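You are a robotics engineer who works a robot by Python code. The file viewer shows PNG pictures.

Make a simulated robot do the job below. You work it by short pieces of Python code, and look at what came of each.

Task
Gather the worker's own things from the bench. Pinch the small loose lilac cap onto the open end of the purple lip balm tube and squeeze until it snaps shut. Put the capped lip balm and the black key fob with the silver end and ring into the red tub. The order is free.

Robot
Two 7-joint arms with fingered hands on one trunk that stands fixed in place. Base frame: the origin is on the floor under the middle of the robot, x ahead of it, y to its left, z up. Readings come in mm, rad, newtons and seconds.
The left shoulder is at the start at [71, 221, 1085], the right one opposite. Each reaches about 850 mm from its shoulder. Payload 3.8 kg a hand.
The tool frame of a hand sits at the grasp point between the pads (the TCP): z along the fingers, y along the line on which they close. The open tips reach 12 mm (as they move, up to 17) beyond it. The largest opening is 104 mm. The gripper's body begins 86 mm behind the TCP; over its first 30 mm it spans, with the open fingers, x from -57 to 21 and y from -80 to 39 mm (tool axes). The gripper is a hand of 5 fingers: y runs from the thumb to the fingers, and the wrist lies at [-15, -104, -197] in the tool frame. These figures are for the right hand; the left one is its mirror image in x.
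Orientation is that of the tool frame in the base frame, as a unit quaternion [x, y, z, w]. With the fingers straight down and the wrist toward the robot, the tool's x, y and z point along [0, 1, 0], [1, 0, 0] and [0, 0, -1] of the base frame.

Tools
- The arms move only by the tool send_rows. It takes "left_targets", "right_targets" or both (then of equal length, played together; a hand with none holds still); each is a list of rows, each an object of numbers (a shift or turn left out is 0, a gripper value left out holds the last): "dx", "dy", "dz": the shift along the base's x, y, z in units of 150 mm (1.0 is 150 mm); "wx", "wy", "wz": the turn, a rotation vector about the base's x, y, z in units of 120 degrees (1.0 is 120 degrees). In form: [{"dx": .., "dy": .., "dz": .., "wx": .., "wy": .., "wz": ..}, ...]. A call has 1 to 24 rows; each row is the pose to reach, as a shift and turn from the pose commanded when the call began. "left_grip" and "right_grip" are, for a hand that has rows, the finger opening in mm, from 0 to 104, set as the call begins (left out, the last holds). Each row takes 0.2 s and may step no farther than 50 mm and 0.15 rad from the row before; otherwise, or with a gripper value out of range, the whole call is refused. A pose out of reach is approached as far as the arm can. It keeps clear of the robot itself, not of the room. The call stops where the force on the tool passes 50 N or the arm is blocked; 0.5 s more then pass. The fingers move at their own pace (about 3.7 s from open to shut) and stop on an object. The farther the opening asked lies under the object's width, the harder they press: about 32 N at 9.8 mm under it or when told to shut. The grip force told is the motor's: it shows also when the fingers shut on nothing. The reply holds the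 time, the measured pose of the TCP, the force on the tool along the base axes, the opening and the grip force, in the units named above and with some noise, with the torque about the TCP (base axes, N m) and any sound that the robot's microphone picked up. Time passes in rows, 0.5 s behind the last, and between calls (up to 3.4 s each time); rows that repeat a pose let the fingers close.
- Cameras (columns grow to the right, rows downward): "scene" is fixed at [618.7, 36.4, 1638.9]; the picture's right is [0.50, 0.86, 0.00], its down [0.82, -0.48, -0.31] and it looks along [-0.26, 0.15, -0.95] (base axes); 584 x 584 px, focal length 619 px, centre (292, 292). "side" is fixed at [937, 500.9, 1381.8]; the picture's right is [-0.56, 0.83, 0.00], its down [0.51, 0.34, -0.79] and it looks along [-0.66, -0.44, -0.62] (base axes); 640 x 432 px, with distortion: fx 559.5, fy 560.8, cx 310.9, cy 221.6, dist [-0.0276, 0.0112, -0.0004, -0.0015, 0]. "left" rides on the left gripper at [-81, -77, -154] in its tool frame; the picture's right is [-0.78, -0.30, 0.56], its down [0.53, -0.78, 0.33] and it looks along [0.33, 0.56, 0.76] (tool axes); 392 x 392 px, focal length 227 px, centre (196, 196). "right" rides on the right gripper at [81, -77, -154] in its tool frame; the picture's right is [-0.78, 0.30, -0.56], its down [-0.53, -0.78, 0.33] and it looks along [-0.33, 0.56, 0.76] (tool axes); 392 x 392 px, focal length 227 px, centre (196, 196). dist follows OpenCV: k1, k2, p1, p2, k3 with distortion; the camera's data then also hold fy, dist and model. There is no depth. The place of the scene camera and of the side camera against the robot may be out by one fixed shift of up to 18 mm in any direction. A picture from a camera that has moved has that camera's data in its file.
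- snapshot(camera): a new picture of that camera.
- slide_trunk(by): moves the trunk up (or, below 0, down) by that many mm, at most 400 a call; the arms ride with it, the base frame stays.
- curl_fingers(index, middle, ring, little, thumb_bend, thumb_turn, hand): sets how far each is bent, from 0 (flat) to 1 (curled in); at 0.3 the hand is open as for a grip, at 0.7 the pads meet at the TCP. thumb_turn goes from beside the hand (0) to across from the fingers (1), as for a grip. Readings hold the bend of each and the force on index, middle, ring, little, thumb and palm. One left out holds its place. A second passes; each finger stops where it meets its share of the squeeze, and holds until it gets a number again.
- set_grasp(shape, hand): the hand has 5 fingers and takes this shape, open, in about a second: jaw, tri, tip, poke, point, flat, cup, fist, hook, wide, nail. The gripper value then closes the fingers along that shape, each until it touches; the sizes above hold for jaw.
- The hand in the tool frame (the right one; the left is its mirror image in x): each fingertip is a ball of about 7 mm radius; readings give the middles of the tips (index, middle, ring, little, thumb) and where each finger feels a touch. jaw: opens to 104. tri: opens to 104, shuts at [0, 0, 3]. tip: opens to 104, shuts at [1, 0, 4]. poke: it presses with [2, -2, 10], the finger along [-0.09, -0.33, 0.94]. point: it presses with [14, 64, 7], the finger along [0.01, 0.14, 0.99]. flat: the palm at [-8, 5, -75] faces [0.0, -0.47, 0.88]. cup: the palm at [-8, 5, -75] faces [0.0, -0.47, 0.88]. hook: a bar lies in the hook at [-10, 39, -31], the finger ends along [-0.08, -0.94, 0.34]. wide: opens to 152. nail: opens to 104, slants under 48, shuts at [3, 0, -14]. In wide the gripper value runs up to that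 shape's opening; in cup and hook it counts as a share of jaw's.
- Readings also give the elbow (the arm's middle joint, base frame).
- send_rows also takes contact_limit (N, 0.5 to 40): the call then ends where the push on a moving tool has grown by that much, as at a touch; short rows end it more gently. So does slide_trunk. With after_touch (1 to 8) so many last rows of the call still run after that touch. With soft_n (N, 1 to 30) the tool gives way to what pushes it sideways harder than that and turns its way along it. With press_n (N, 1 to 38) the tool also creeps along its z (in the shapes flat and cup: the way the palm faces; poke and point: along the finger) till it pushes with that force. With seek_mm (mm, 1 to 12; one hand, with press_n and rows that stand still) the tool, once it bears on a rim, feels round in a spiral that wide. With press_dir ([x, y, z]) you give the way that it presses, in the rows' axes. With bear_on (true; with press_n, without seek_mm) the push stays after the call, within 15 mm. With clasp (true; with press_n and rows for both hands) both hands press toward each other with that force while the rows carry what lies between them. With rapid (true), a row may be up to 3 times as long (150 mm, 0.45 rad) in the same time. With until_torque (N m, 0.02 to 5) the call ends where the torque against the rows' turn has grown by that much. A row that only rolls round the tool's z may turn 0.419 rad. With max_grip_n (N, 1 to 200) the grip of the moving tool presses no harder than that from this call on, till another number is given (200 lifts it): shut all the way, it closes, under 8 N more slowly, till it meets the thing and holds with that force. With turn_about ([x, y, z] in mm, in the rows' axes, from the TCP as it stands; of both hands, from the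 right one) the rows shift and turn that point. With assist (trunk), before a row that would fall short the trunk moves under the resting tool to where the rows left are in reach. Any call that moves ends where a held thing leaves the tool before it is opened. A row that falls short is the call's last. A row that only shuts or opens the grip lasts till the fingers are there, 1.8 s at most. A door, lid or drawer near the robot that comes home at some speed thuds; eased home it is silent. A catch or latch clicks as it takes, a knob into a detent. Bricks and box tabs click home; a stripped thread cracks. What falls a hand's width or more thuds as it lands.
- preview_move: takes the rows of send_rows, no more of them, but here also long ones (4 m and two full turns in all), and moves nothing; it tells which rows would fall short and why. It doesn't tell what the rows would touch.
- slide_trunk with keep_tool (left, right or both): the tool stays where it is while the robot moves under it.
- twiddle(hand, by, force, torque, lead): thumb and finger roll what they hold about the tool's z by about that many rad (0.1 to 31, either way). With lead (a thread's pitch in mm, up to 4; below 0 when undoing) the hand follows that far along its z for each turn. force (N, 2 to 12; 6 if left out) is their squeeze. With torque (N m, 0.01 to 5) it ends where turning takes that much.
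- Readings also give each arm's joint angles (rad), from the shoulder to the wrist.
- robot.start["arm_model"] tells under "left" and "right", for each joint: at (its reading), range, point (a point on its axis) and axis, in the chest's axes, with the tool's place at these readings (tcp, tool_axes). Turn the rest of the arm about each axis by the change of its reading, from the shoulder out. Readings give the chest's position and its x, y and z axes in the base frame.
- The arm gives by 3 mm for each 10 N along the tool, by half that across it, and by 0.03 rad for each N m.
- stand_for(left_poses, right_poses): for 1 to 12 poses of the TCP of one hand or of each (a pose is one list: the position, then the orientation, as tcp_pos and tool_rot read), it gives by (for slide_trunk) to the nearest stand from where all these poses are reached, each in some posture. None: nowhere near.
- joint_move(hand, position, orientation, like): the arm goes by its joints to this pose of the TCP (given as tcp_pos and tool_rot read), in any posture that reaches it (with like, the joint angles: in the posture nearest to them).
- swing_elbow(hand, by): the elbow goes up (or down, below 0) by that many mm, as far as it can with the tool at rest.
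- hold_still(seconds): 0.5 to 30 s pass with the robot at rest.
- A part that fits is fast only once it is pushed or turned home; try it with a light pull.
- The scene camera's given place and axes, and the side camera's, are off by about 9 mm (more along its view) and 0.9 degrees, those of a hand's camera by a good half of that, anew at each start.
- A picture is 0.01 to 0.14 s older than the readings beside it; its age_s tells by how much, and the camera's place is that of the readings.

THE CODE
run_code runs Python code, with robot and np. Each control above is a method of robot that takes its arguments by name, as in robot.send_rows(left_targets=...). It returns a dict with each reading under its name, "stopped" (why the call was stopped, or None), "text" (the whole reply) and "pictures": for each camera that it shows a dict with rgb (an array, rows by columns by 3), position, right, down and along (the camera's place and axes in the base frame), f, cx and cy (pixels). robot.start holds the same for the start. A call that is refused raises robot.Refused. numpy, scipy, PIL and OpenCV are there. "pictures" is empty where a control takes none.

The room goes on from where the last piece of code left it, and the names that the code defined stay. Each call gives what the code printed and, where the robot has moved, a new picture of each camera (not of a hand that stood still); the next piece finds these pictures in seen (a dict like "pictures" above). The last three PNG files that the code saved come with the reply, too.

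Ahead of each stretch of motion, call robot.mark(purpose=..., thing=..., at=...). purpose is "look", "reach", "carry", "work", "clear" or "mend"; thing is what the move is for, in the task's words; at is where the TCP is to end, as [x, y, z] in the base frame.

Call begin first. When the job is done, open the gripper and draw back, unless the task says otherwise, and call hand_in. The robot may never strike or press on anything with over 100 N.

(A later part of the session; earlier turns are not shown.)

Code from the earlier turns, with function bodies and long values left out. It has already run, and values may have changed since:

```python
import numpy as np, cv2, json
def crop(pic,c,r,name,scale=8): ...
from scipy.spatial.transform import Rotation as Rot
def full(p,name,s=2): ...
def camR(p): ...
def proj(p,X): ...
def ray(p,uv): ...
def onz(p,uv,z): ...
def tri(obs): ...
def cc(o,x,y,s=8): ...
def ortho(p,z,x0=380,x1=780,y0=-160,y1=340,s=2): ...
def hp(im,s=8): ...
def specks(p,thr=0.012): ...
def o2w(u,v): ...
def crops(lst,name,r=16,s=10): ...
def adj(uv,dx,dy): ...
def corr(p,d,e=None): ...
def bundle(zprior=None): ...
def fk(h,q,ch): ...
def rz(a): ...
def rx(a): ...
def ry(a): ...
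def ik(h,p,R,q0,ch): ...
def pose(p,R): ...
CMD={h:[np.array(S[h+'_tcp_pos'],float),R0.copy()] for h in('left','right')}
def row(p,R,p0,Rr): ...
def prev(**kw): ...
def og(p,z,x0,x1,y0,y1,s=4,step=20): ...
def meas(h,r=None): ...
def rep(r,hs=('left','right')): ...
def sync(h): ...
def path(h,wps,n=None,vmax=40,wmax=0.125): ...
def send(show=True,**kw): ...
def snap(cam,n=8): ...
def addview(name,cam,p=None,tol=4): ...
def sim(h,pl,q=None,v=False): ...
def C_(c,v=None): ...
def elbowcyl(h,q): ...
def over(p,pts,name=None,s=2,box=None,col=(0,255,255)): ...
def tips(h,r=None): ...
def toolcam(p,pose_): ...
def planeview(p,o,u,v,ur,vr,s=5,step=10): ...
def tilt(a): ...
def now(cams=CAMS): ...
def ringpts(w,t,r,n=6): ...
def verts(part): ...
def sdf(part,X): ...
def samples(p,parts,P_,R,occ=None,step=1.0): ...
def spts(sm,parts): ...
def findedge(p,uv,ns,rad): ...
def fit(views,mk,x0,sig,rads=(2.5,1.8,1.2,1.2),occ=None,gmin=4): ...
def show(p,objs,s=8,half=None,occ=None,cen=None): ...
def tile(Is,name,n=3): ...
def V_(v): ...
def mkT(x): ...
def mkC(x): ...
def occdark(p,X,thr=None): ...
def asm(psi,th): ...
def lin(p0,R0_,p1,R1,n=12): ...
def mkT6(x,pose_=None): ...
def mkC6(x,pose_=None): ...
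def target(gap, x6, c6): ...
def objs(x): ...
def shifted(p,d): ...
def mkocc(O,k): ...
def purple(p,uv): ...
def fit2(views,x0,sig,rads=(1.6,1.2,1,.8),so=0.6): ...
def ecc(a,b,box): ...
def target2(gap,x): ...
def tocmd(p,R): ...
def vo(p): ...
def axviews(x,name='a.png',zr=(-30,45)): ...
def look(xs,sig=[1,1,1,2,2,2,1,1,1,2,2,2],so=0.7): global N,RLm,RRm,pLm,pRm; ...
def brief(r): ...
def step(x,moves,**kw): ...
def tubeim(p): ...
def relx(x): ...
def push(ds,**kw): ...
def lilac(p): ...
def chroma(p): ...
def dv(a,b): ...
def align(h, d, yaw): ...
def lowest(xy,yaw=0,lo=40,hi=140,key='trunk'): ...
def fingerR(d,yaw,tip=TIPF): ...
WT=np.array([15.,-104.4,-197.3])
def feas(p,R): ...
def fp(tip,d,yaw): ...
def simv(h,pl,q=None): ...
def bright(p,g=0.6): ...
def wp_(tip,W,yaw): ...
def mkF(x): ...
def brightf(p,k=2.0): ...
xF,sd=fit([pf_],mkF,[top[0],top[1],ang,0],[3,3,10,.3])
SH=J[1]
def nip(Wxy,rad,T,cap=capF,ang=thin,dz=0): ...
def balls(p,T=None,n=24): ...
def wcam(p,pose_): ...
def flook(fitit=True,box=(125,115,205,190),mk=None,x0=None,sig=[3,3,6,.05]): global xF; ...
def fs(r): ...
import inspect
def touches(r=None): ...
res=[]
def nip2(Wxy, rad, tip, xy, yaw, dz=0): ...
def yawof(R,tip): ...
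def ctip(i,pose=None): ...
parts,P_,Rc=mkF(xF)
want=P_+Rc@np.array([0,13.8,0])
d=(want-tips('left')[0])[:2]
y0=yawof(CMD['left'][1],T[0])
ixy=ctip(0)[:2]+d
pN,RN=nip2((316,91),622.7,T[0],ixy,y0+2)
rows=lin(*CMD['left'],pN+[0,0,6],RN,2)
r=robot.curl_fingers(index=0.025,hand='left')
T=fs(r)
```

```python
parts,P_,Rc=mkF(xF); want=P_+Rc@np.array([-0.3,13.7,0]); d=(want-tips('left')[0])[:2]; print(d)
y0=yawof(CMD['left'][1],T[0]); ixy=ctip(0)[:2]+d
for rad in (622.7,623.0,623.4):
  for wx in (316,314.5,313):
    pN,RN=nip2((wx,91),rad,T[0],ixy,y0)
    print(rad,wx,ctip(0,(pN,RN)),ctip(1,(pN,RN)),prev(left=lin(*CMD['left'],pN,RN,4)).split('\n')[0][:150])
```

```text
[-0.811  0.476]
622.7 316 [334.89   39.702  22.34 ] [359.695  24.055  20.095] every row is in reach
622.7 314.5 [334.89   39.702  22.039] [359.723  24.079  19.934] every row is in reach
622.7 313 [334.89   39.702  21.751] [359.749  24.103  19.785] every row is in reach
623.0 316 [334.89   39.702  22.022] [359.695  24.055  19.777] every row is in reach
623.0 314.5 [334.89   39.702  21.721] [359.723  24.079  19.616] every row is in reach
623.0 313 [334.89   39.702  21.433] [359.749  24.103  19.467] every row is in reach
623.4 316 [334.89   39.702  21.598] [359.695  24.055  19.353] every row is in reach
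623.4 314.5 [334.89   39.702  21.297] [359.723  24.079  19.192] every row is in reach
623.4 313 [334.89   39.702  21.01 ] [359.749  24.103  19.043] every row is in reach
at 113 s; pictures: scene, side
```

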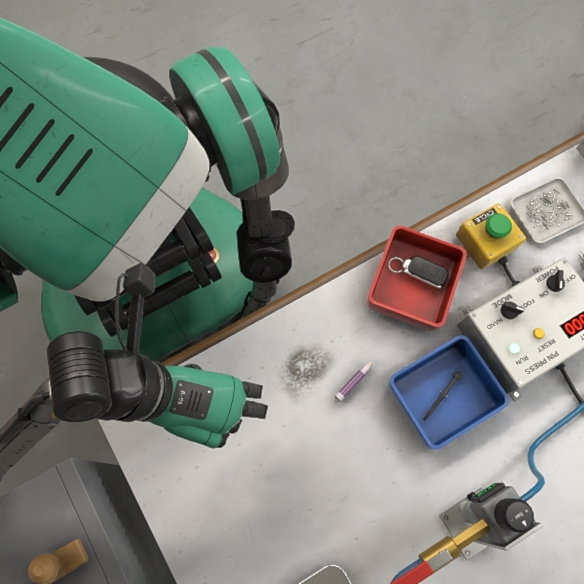

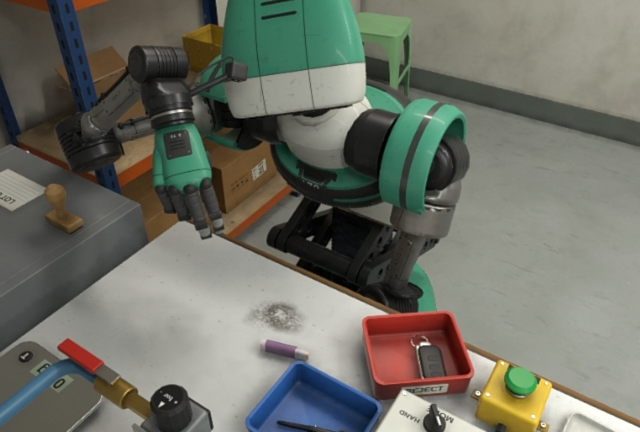

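```python
pN,RN=nip2((313.5,91),622.9,T[0],ixy,y0)
r=send(left=lin(*CMD['left'],pN,RN,4),show=False,contact_limit=1.5); T=fs(r); print(r['left_joint angles']); q=flook()
```

```text
left err [-2.043 -0.129  2.061] [ 0.111  0.253 -0.523]
114.4 None bend [0.0, 0.09, 0.94] F [0.0, 0.0, 0.1] [-11.7  98.  -26.   10.8  94.4  -7.4] r [266.5 275. ] d 29.4 None None [406.6, 79.0, 82.2]
[0.876, -0.023, -1.929, 0.386, -0.197, -0.229, -0.553]
fit [(39, 0.16)]
cap [342.541  31.217  47.468  -0.048]
tips [332.233  40.363  23.945 356.93   24.533  21.793] in cap frame [ -0.229  13.779  23.994   4.802 -15.121  21.841]
at 114 s; pictures: scene, left, side, a.png
```

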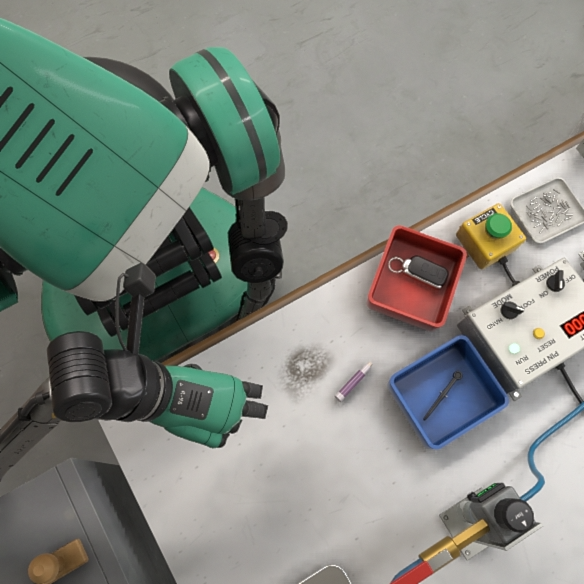

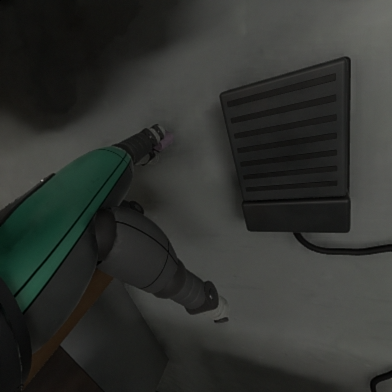

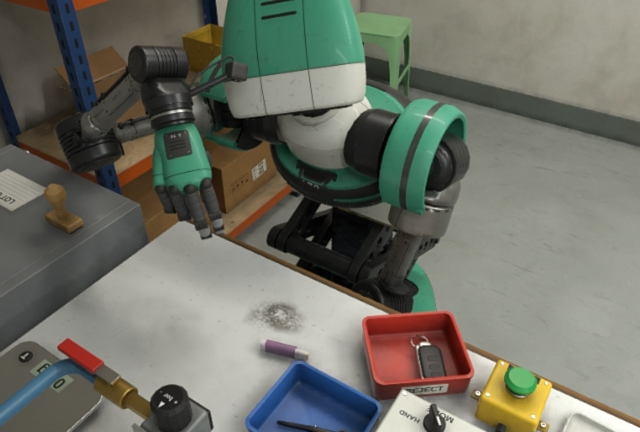

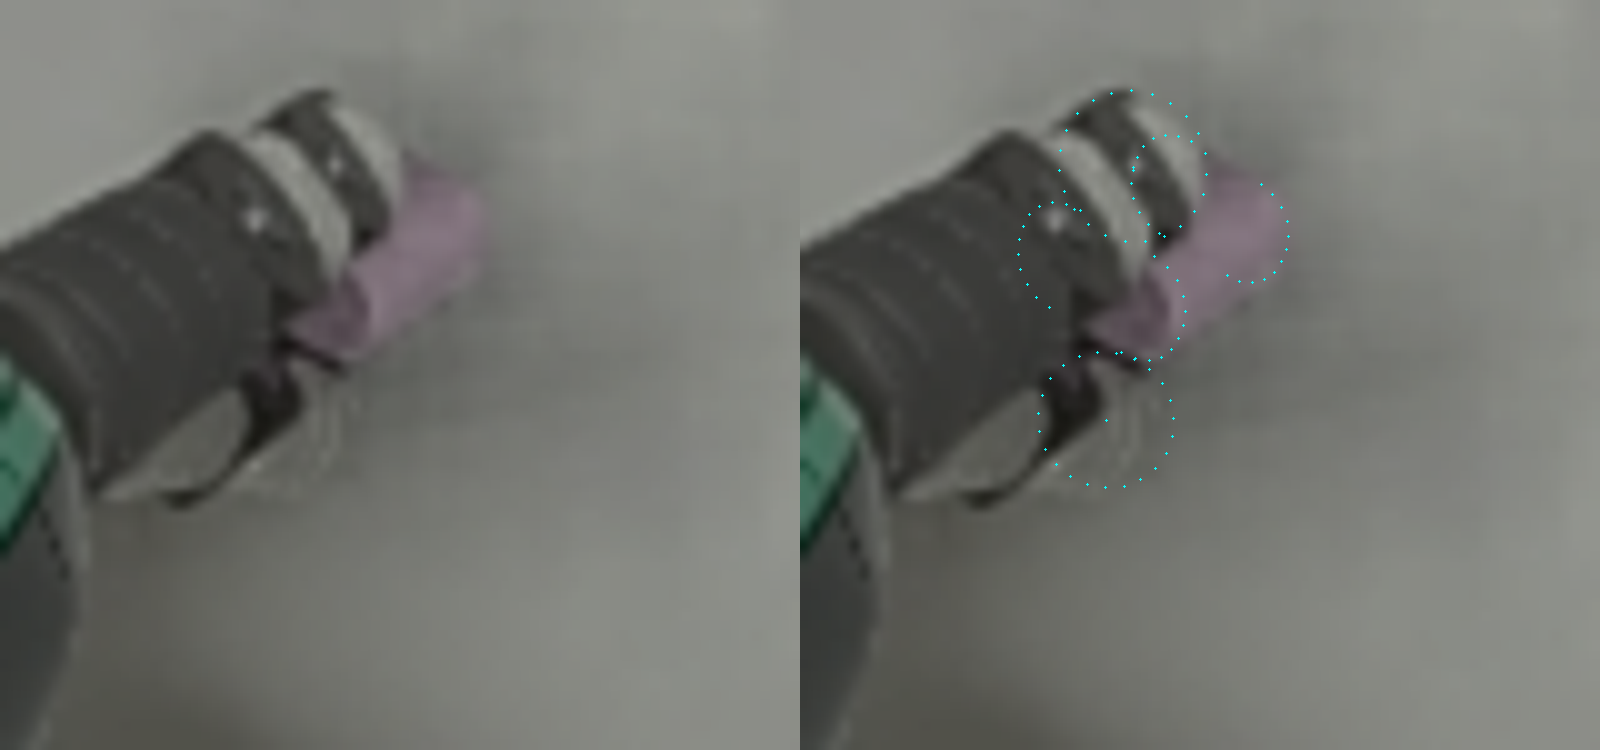

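```python
pN,RN=nip2((316.3,90.5),622.9,T[0],ixy,y0)
r=send(left=lin(*CMD['left'],pN,RN,2)+[(pN,RN)],show=False); T=fs(r); print(r['left_joint angles'],r['left_elbow']); q=flook()
```

```text
left err [-0.892 -1.849  2.697] [-0.257  0.327 -0.355]
115.1 None bend [0.0, 0.09, 0.94] F [0.0, 0.0, 0.0] [-11.7  98.  -26.   10.8  94.4  -7.4] r [266.5 275. ] d 29.4 None None [408.4, 77.1, 82.7]
[0.881, -0.028, -1.941, 0.374, -0.145, -0.213, -0.586] [242.8, 183.2, 592.0]
fit [(40, 0.17)]
cap [345.032  28.19   47.091  -0.047]
tips [333.427  38.058  25.501 358.13   22.269  23.124] in cap frame [ -0.673  15.219  25.548   4.581 -13.624  23.171]
at 115 s; pictures: scene, side, a.png
```

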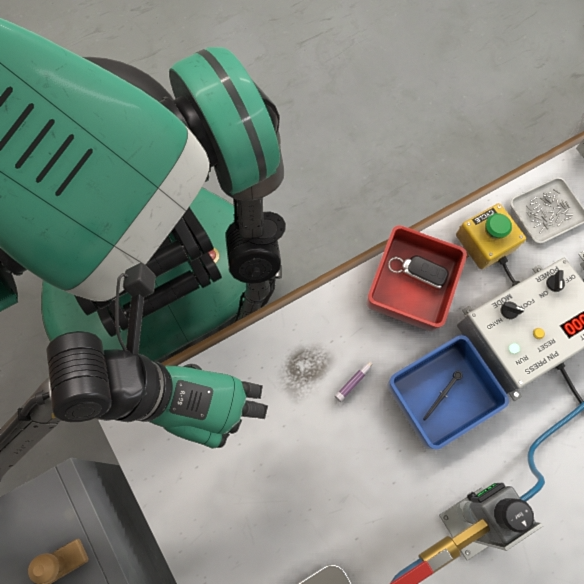

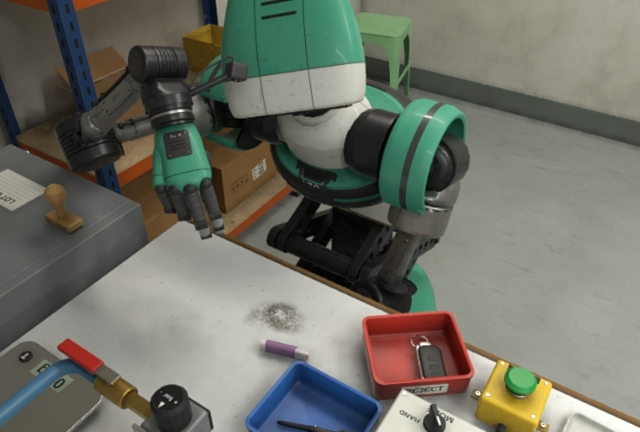

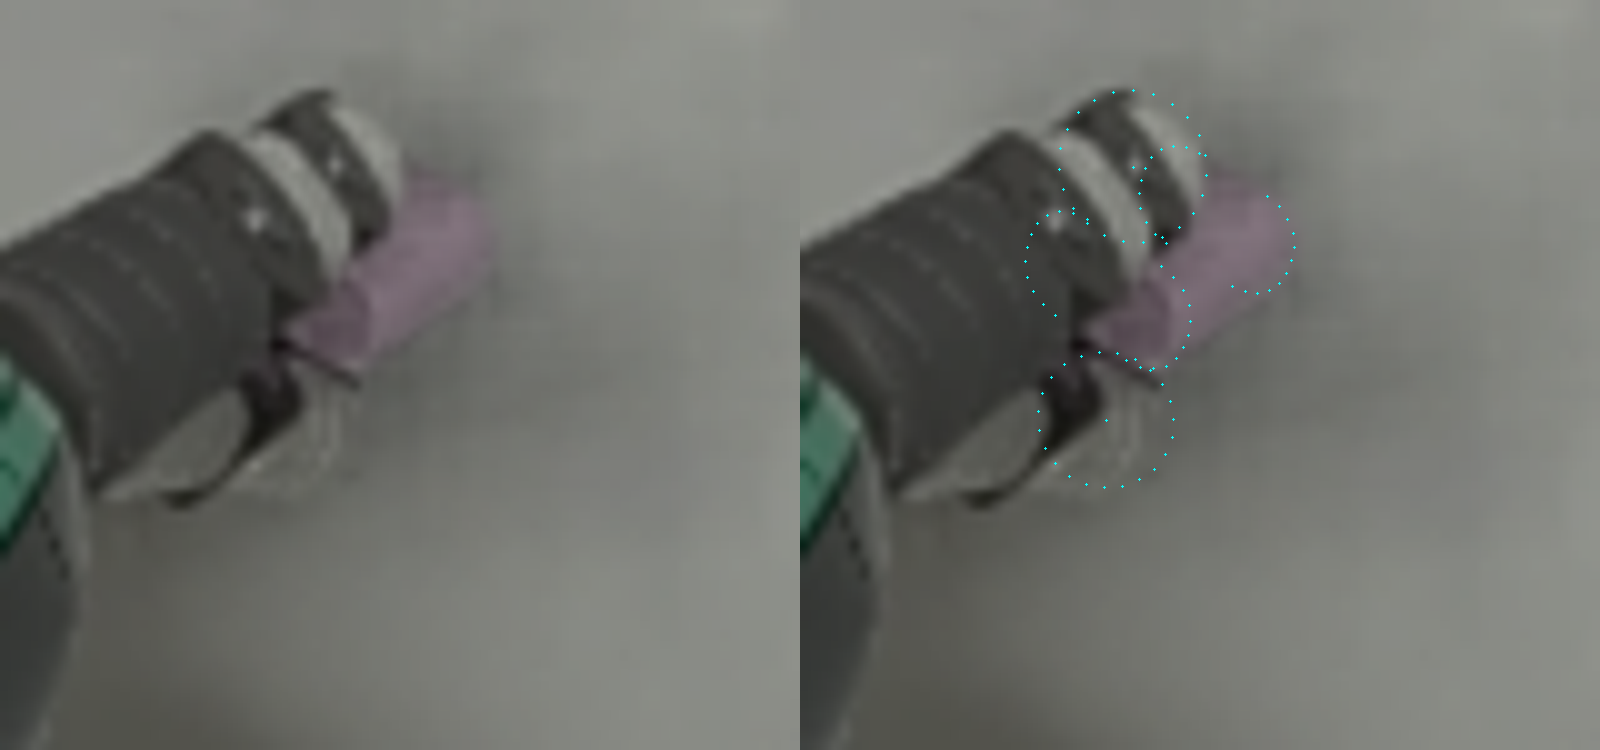

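```python
print(ctip(0),ctip(1))
for dz in (0,-.25,-.5,-.75,-1,-2,-2.5,-3,-4,-5,-6,-8,-12):
    print(dz,robot.preview_move(left_targets=[{'dz':dz/300},{'dz':dz/150}])['text'].replace('\n',' | ')[:330])
```

```text
[334.89   39.702  22.202] [359.704  24.077  19.896]
0 every row is in reach | left fingertips at the last pose, as now bent (base frame): [[332.0, 39.0, 25.0], [357.0, 23.0, 23.0], [380.0, 53.0, 128.0], [378.0, 42.0, 138.0], [439.0, 106.0, 124.0]]
-0.25 every row is in reach | left fingertips at the last pose, as now bent (base frame): [[332.0, 39.0, 25.0], [357.0, 23.0, 23.0], [380.0, 53.0, 128.0], [378.0, 42.0, 138.0], [439.0, 106.0, 123.0]]
-0.5 every row is in reach | left fingertips at the last pose, as now bent (base frame): [[332.0, 39.0, 24.0], [357.0, 23.0, 23.0], [380.0, 53.0, 128.0], [378.0, 42.0, 138.0], [439.0, 106.0, 123.0]]
-0.75 every row is in reach | left fingertips at the last pose, as now bent (base frame): [[332.0, 39.0, 24.0], [357.0, 23.0, 23.0], [380.0, 53.0, 127.0], [378.0, 42.0, 137.0], [439.0, 106.0, 123.0]]
-1 every row is in reach | left fingertips at the last pose, as now bent (base frame): [[332.0, 39.0, 24.0], [357.0, 23.0, 22.0], [380.0, 53.0, 127.0], [378.0, 42.0, 137.0], [439.0, 106.0, 123.0]]
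-2 every row is in reach | left fingertips at the last pose, as now bent (base frame): [[332.0, 39.0, 23.0], [357.0, 23.0, 21.0], [380.0, 53.0, 126.0], [378.0, 42.0, 136.0], [439.0, 106.0, 122.0]]
-2.5 every row is in reach | left fingertips at the last pose, as now bent (base frame): [[332.0, 39.0, 22.0], [357.0, 23.0, 21.0], [380.0, 53.0, 126.0], [378.0, 42.0, 136.0], [439.0, 106.0, 121.0]]
-3 every row is in reach | left fingertips at the last pose, as now bent (base frame): [[332.0, 39.0, 22.0], [357.0, 23.0, 20.0], [380.0, 53.0, 125.0], [378.0, 42.0, 135.0], [439.0, 106.0, 121.0]]
-4 every row is in reach | left fingertips at the last pose, as now bent (base frame): [[332.0, 39.0, 21.0], [357.0, 23.0, 19.0], [380.0, 53.0, 124.0], [378.0, 42.0, 134.0], [439.0, 106.0, 120.0]]
-5 every row is in reach | left fingertips at the last pose, as now bent (base frame): [[332.0, 39.0, 20.0], [357.0, 23.0, 18.0], [380.0, 53.0, 123.0], [378.0, 42.0, 133.0], [439.0, 106.0, 119.0]]
-6 left hand would fall short: row 2 (row 2: the arm is stretched; short by 3.0 mm and 0.0 rad; no clear posture reaches the last pose from here; with assist the robot looks for a place from which the rows are in reach) | left fingertips at the last pose, as now bent (base frame): [[332.0, 39.0, 19.0], [357.0, 23.0, 17.0], [380.0, 
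-8 left hand would fall short: row 2 (row 2: the arm is stretched; short by 5.0 mm and 0.0 rad; no clear posture reaches the last pose from here; with assist the robot looks for a place from which the rows are in reach) | left fingertips at the last pose, as now bent (base frame): [[332.0, 39.0, 17.0], [357.0, 23.0, 15.0], [380.0, 
-12 left hand would fall short: row 1, 2 (row 1: the arm is stretched; short by 3.0 mm and 0.0 rad; no clear posture reaches the last pose from here; with assist the robot looks for a place from which the rows are in reach) | left fingertips at the last pose, as now bent (base frame): [[332.0, 39.0, 13.0], [357.0, 23.0, 11.0], [380.
at 115 s; pictures: scene, side
```

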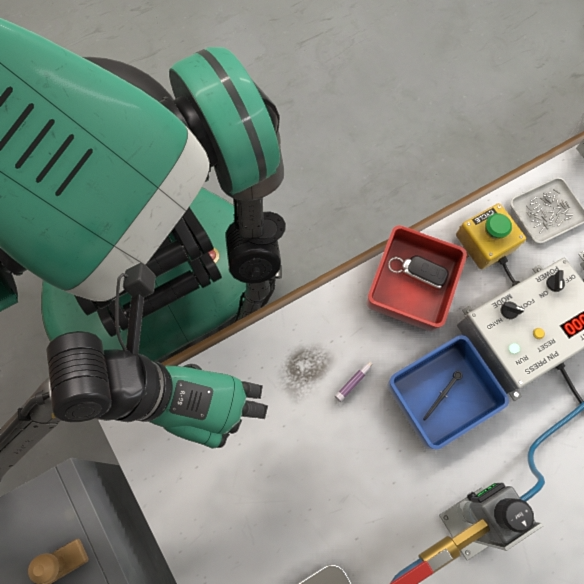

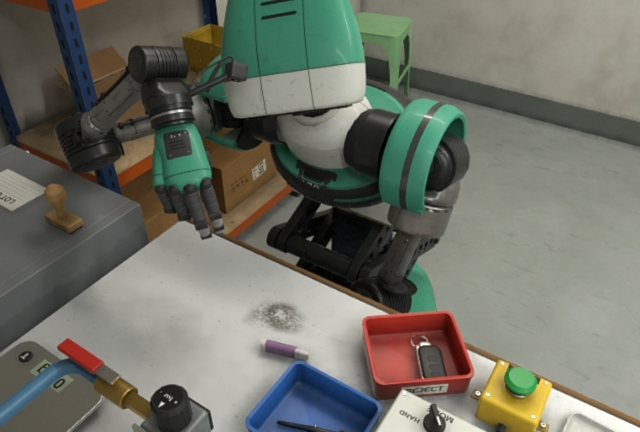

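```python
CMD['left'][0]=CMD['left'][0]+np.array([-2.7,-0.8,2.7])
pN=CMD['left'][0]+np.array([0.4,-0.2,-2.7]); RN=CMD['left'][1]
r=send(left=lin(*CMD['left'],pN,RN,4),show=False); T=fs(r); print(r['left_joint angles'],r['left_elbow']); q=flook()
print(robot.preview_move(left_targets=[{'dz':0}])['text'])
```

```text
left err [0.208 1.051 0.397] [-0.207  0.417 -0.325]
116.2 None bend [0.0, 0.09, 0.94] F [0.0, 0.0, 0.0] [-11.7  98.  -26.   10.8  94.4  -7.4] r [266.5 275. ] d 29.4 None None [407.2, 79.0, 80.4]
[0.859, -0.079, -1.925, 0.265, -0.19, -0.162, -0.557] [235.2, 170.1, 593.5]
fit [(39, 0.2)]
cap [342.689  30.077  45.827  -0.046]
tips [332.158  39.969  23.285 356.865  24.195  20.855] in cap frame [ -0.243  14.446  23.331   5.66  -14.266  20.901]
every row is in reach
left fingertips at the last pose, as now bent (base frame): [[333.0, 39.0, 22.0], [357.0, 23.0, 21.0], [380.0, 53.0, 126.0], [378.0, 42.0, 136.0], [440.0, 106.0, 121.0]]
at 116 s; pictures: scene, side, a.png
```

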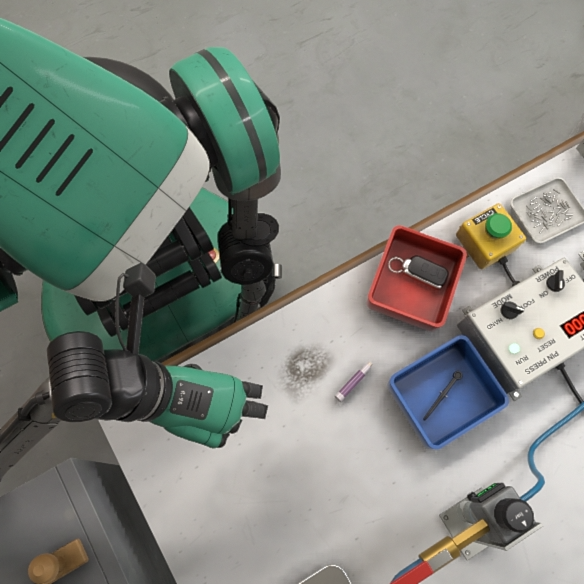

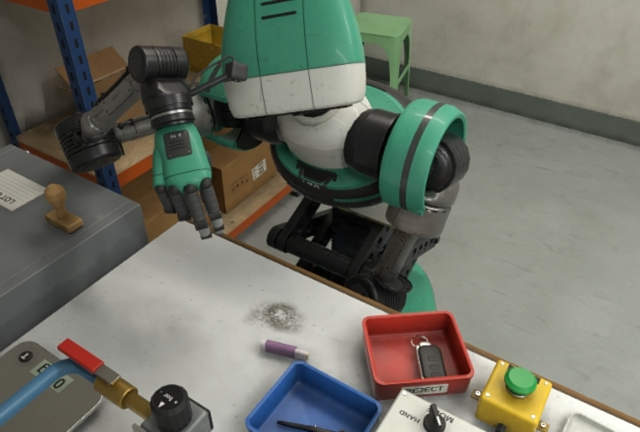

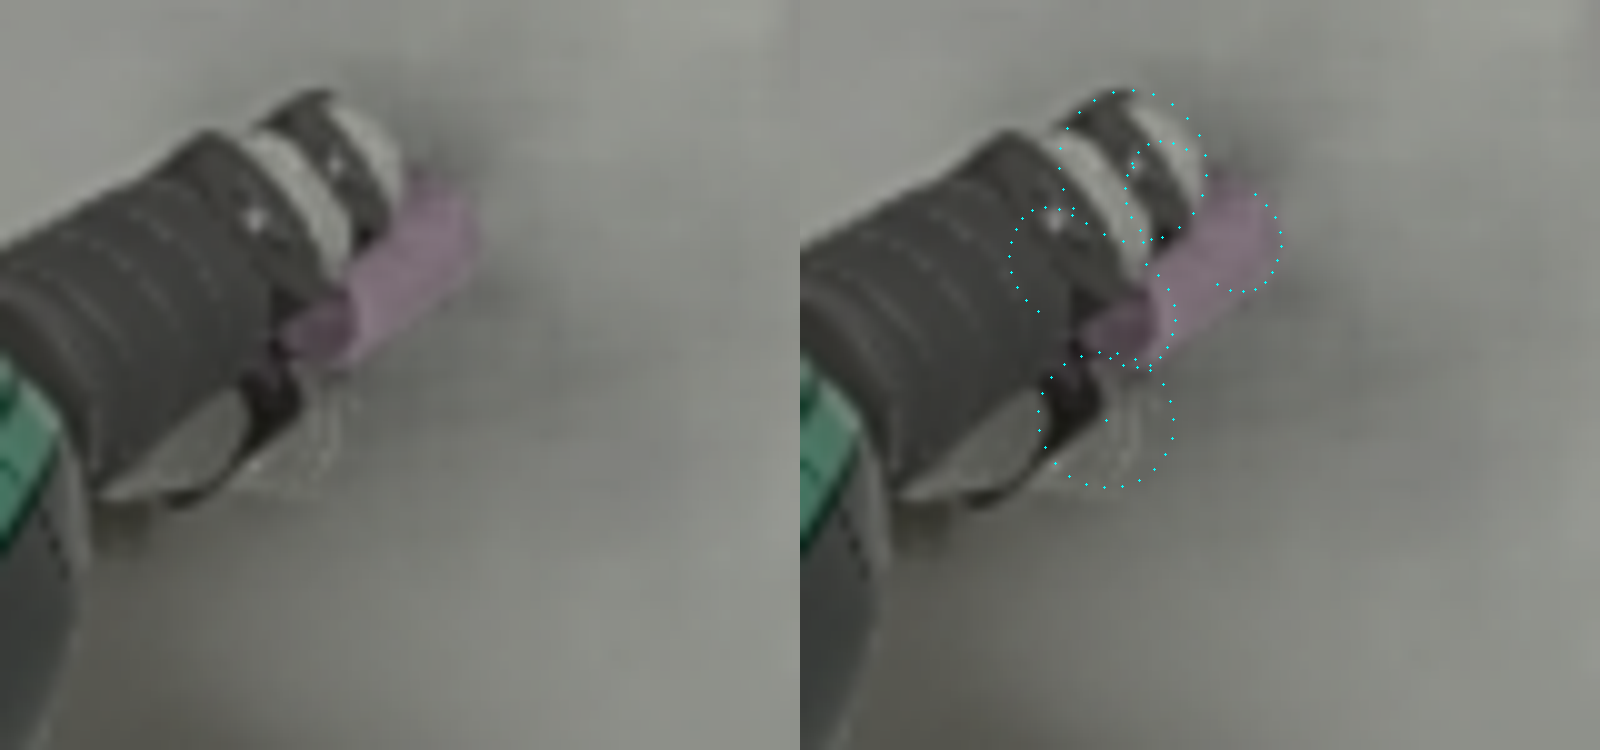

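```python
def tpose(tip,Wxy,yaw,Tt):
    tip=np.array(tip,float); L=np.linalg.norm(Tt-WT); dxy=tip[:2]-np.array(Wxy); d=np.r_[dxy,-np.sqrt(L*L-dxy@dxy)]
    R=fingerR(d,yaw,Tt); return tip-R@Tt,R
T0=T[0].copy(); t0=ctip(0); W0=CMD['left'][0]+CMD['left'][1]@WT; y0=yawof(CMD['left'][1],T0); print(t0,W0,y0)
t1=t0+[-9,38,0]; W1=np.array([316,W0[1]+38])
rows=[]
for a,z in zip((0.03,0.22,0.55,0.86,1.0),(2,2.5,2.5,2.2,1.5)):
    rows.append(tpose(t0+(t1-t0)*a+[0,0,z],W0[:2]+(W1-W0[:2])*a,y0,T0))
pv=prev(left=rows); print(pv)
if pv.startswith('every'):
    r=robot.curl_fingers(middle=0.05,hand='left'); T=fs(r); print(touches())
    F=r['left_finger forces']
    if min(F[:2])>0.3:
        r=send(left=rows,show=False); T=fs(r); print(touches())
        xF[:2]+=[-9,38]
    q=flook(False)
```

```text
[332.59   38.702  22.202] [314.     89.5   283.155] 148.9412882204951
every row is in reach
left fingertips at the last pose, as now bent (base frame): [[324.0, 77.0, 24.0], [348.0, 61.0, 21.0], [375.0, 90.0, 125.0], [374.0, 79.0, 135.0], [435.0, 143.0, 118.0]]
117.5 None bend [0.0, 0.07, 0.94] F [0.3, 0.3, 0.0] [-12.1  99.4 -27.   11.5  96.7 -11.9] r [267.  273.5] d 28.1 [None, [4.6, 94.7, -19.3], None, None, None] [-0.16, -0.2, -0.15] [407.0, 78.7, 80.4]
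[[345.025  27.769  26.3  ]]
tips [330.315  39.241  22.796 352.297  21.668  22.265] in cap frame [ -2.049  15.26   22.842   0.664 -12.751  22.311]
at 118 s; pictures: scene, side, a.png
```

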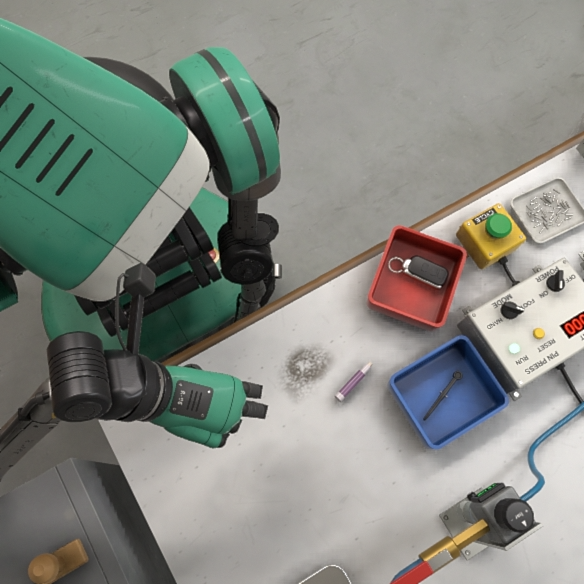

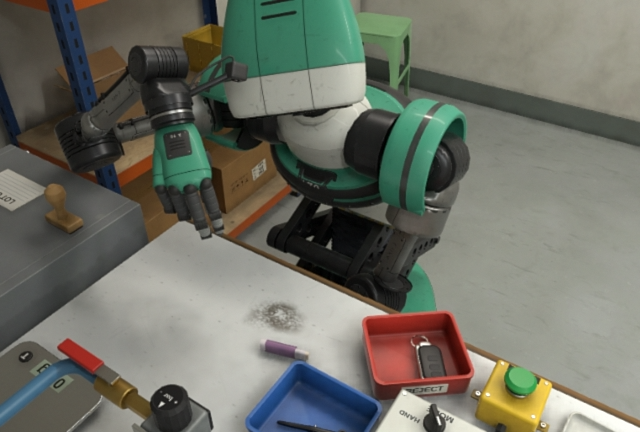

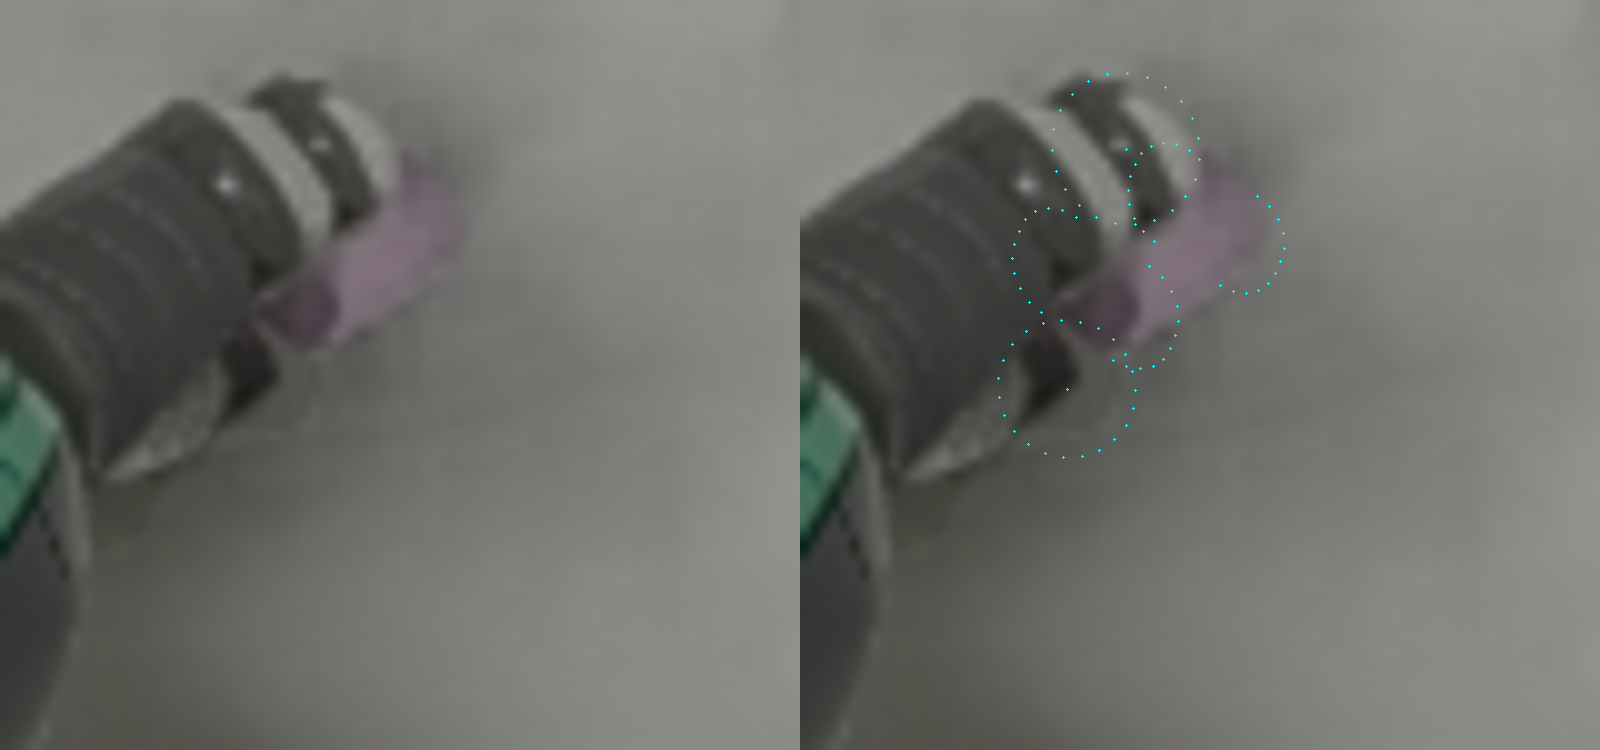

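```python
r=robot.hold_still(seconds=0.5); T=fs(r); print(touches()); q=flook(True,sig=[4,4,15,.05])
```

```text
118.5 None bend [0.0, 0.04, 0.94] F [1.3, 1.4, 0.1] [-12.7  95.7 -24.5  11.1 100.9 -13.5] r [265.8 275.6] d 26.7 [[-5.5, 97.3, -22.9], [4.5, 96.8, -18.9], None, None, None] [0.35, 0.14, 0.56] [406.9, 78.8, 80.3]
[[336.964  35.046  23.586]
 [344.108  27.013  24.416]]
fit [(29, 0.23)]
cap [341.008  28.978  27.738  -0.046]
tips [333.814  41.904  23.58  348.647  19.95   20.054] in cap frame [ -0.351  14.79   23.626   2.56  -11.546  20.1  ]
at 119 s; pictures: scene, left, side, a.png
```

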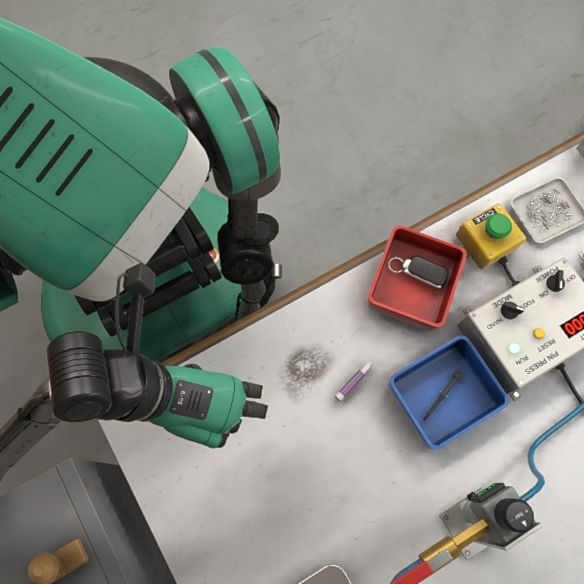

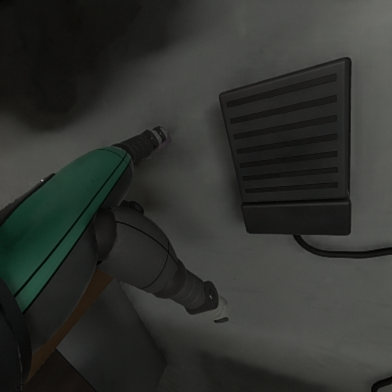

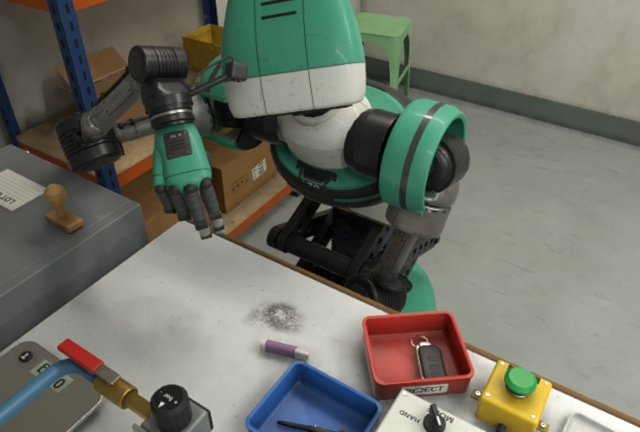

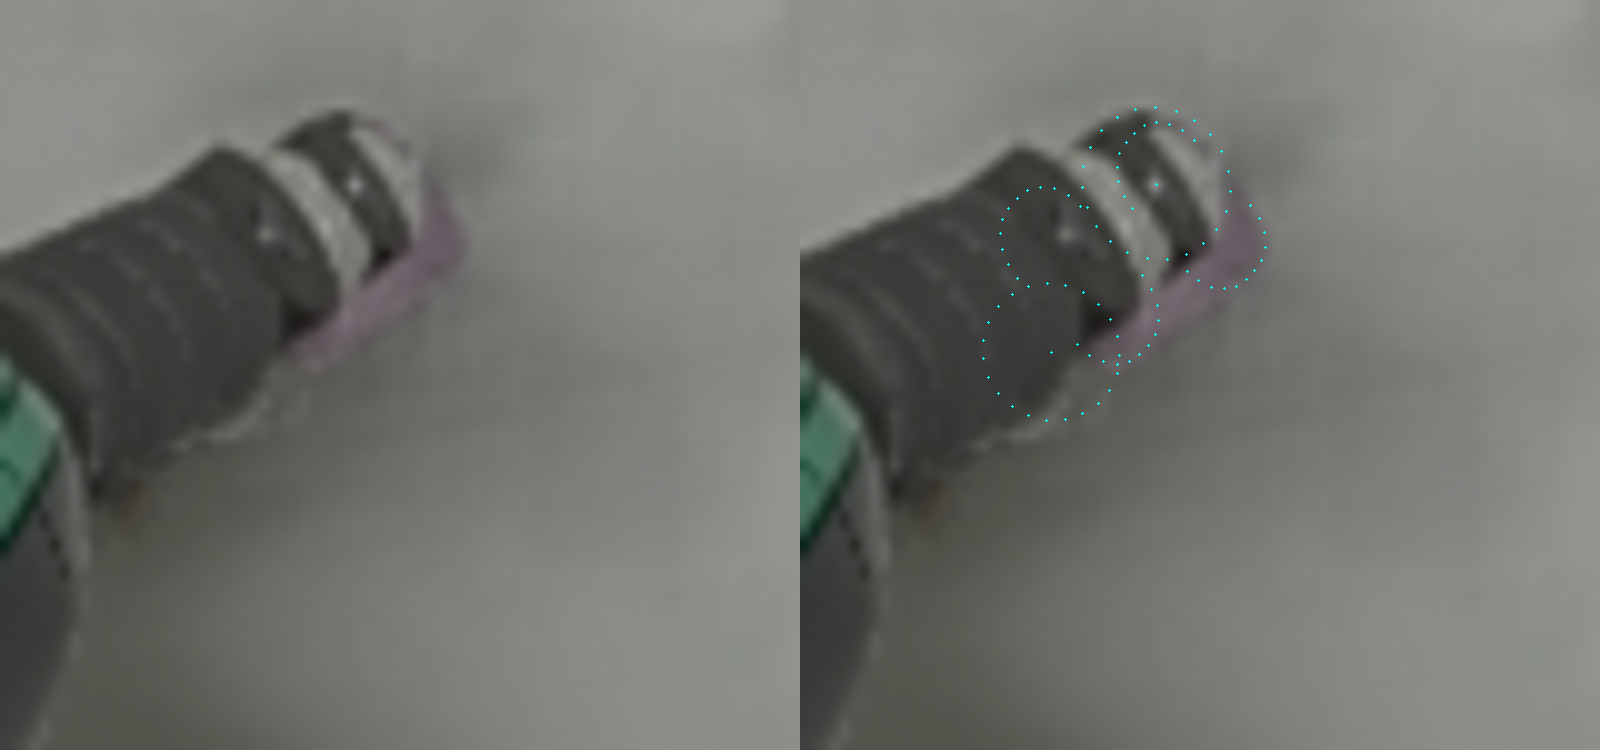

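```python
q0=q
r=send(left=rows,show=False); T=fs(r); print(touches()); xF[:2]+=[-9,38]; q=flook(False)
```

```text
left err [ 0.339 -0.09  -1.435] [-0.206  0.113 -0.385]
120.2 None bend [0.0, 0.02, 0.94] F [0.9, 0.8, 0.0] [-11.2  98.3 -26.4  12.1 103.  -16.1] r [266.4 275.4] d 25.9 [[-5.6, 100.4, -25.0], [6.4, 99.5, -21.4], None, None, None] None [400.9, 115.3, 77.0]
[[325.347  70.575  21.973]
 [333.141  60.87   23.66 ]]
tips [323.294  76.311  22.755 337.37   54.83   19.363] in cap frame [ -3.368  12.316  22.801  -0.908 -13.248  19.409]
at 121 s; pictures: scene, left, side, a.png
```

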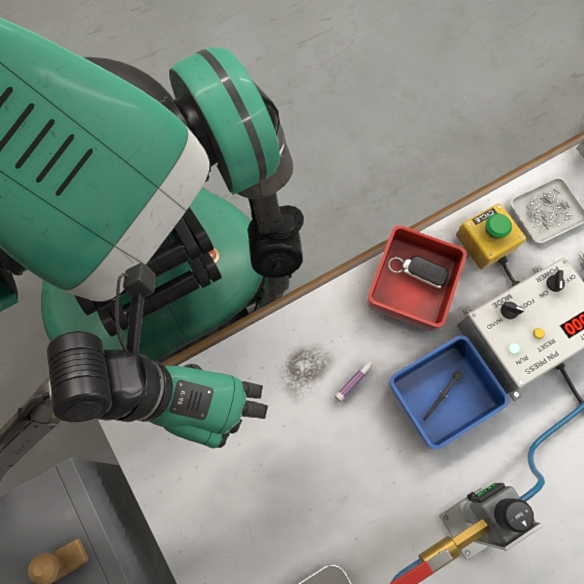

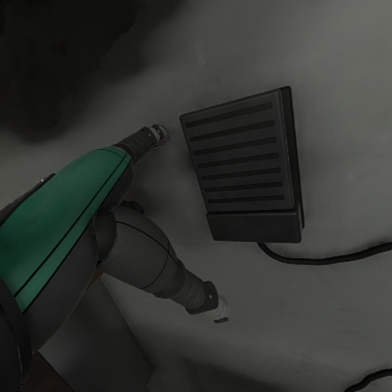

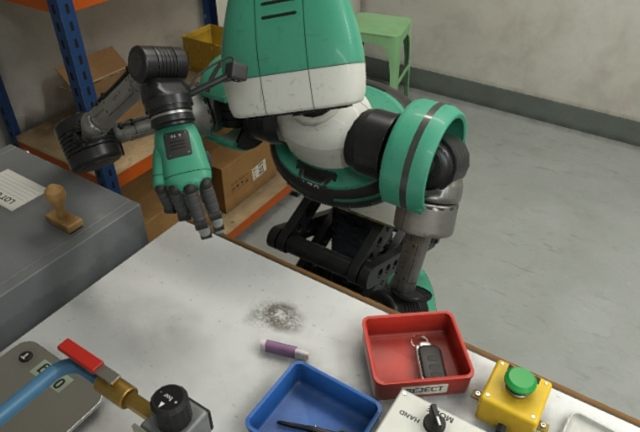

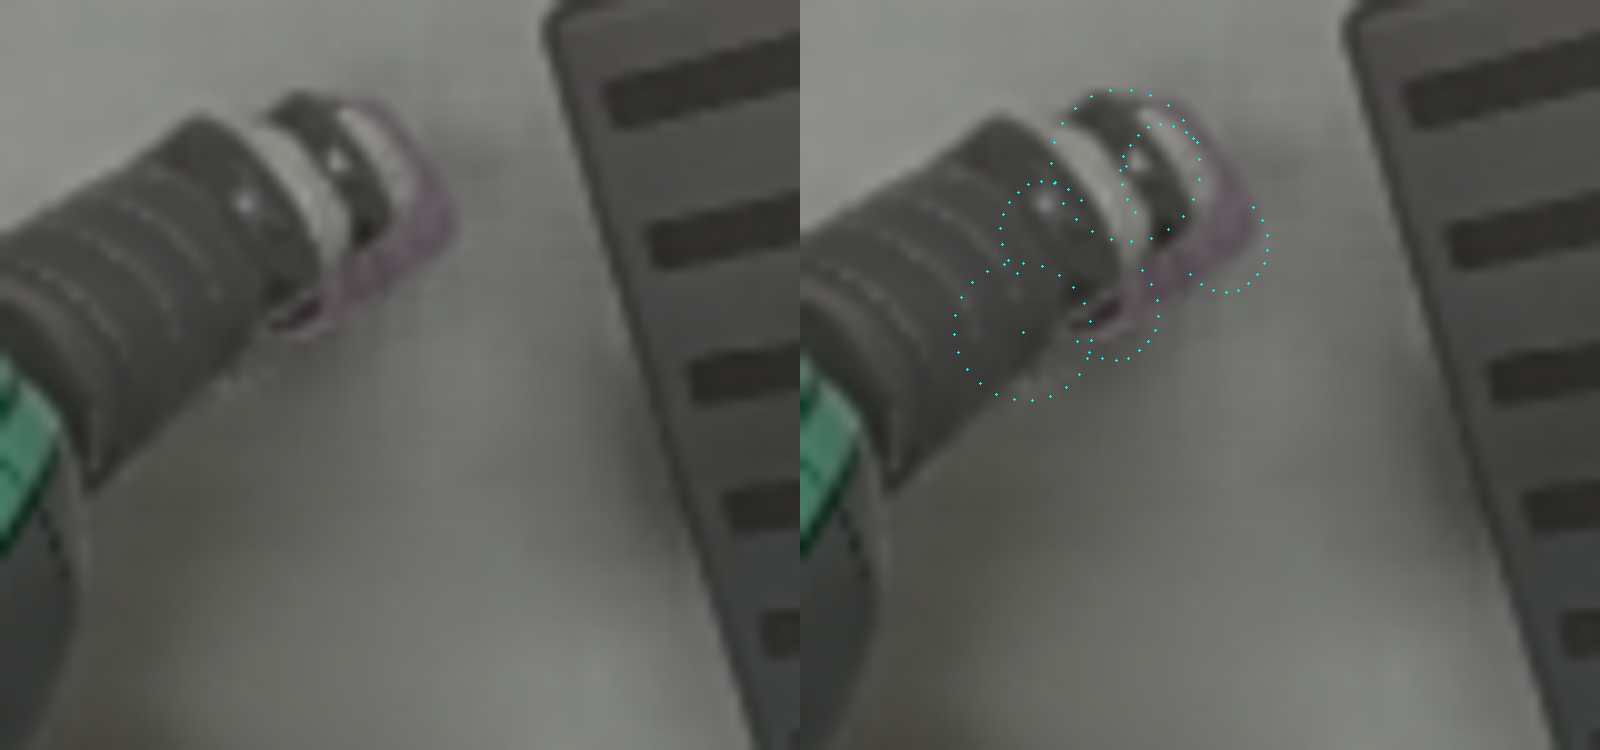

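```python
r=robot.curl_fingers(index=0.025,middle=0.125,hand='left'); T=fs(r); q=flook(False)
r=robot.hold_still(seconds=0.5); T=fs(r); q=flook(True,x0=np.array([331,66,35,-.05]),sig=[4,4,15,.05])
```

```text
122.4 None bend [0.0, 0.07, 0.94] F [0.0, 0.0, 0.1] [-12.3  97.8 -26.   12.1  96.1  -9.8] r [266.4 274.5] d 29.3 None [-0.26, 0.11, 0.2] [400.8, 115.2, 77.0]
tips [323.341  77.454  22.525 345.724  58.655  20.018] in cap frame [ -2.795  13.306  22.571   8.266 -13.75   20.063]
123.2 None bend [0.02, 0.07, 0.94] F [0.3, 0.3, 0.0] [-12.1  95.1 -23.2  12.1  96.2  -9.5] r [266.2 274.8] d 27.8 [[-6.1, 95.9, -20.6], [4.9, 94.1, -16.4], None, None, None] [0.3, -0.19, -0.09] [400.6, 114.9, 77.0]
Traceback (most recent call last):
  File "code105", line 2, in <module>
    r=robot.hold_still(seconds=0.5); T=fs(r); q=flook(True,x0=np.array([331,66,35,-.05]),sig=[4,4,15,.05])
                                                ~~~~~^^^^^^^^^^^^^^^^^^^^^^^^^^^^^^^^^^^^^^^^^^^^^^^^^^^^^
  File "code81", line 15, in flook
    if fitit: xF,sd=fit([q],mk,xF if x0 is None else x0,sig,rads=(3,2.5,1.5,1),occ=lambda p,X:purple(p,proj(p,0.85*X+0.15*(mk(xF)[1]+mk(xF)[2][:,2]*11.5)))[0]<0.04,gmin=3); print('cap',xF)
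                    ~~~^^^^^^^^^^^^^^^^^^^^^^^^^^^^^^^^^^^^^^^^^^^^^^^^^^^^^^^^^^^^^^^^^^^^^^^^^^^^^^^^^^^^^^^^^^^^^^^^^^^^^^^^^^^^^^^^^^^^^^^^^^^^^^^^^^^^^^^^^^^^^^^^^^^^
  File "code24", line 54, in fit
    s=least_squares(res,x,loss='soft_l1',x_scale=sig); x=s.x
  File "code24", line 53, in res
    return np.r_[np.concatenate(r)/0.4,(x-x0)/sig]
                 ~~~~~~~~~~~~~~^^^
ValueError: need at least one array to concatenate
at 125 s; pictures: scene, left, side, a.png
```

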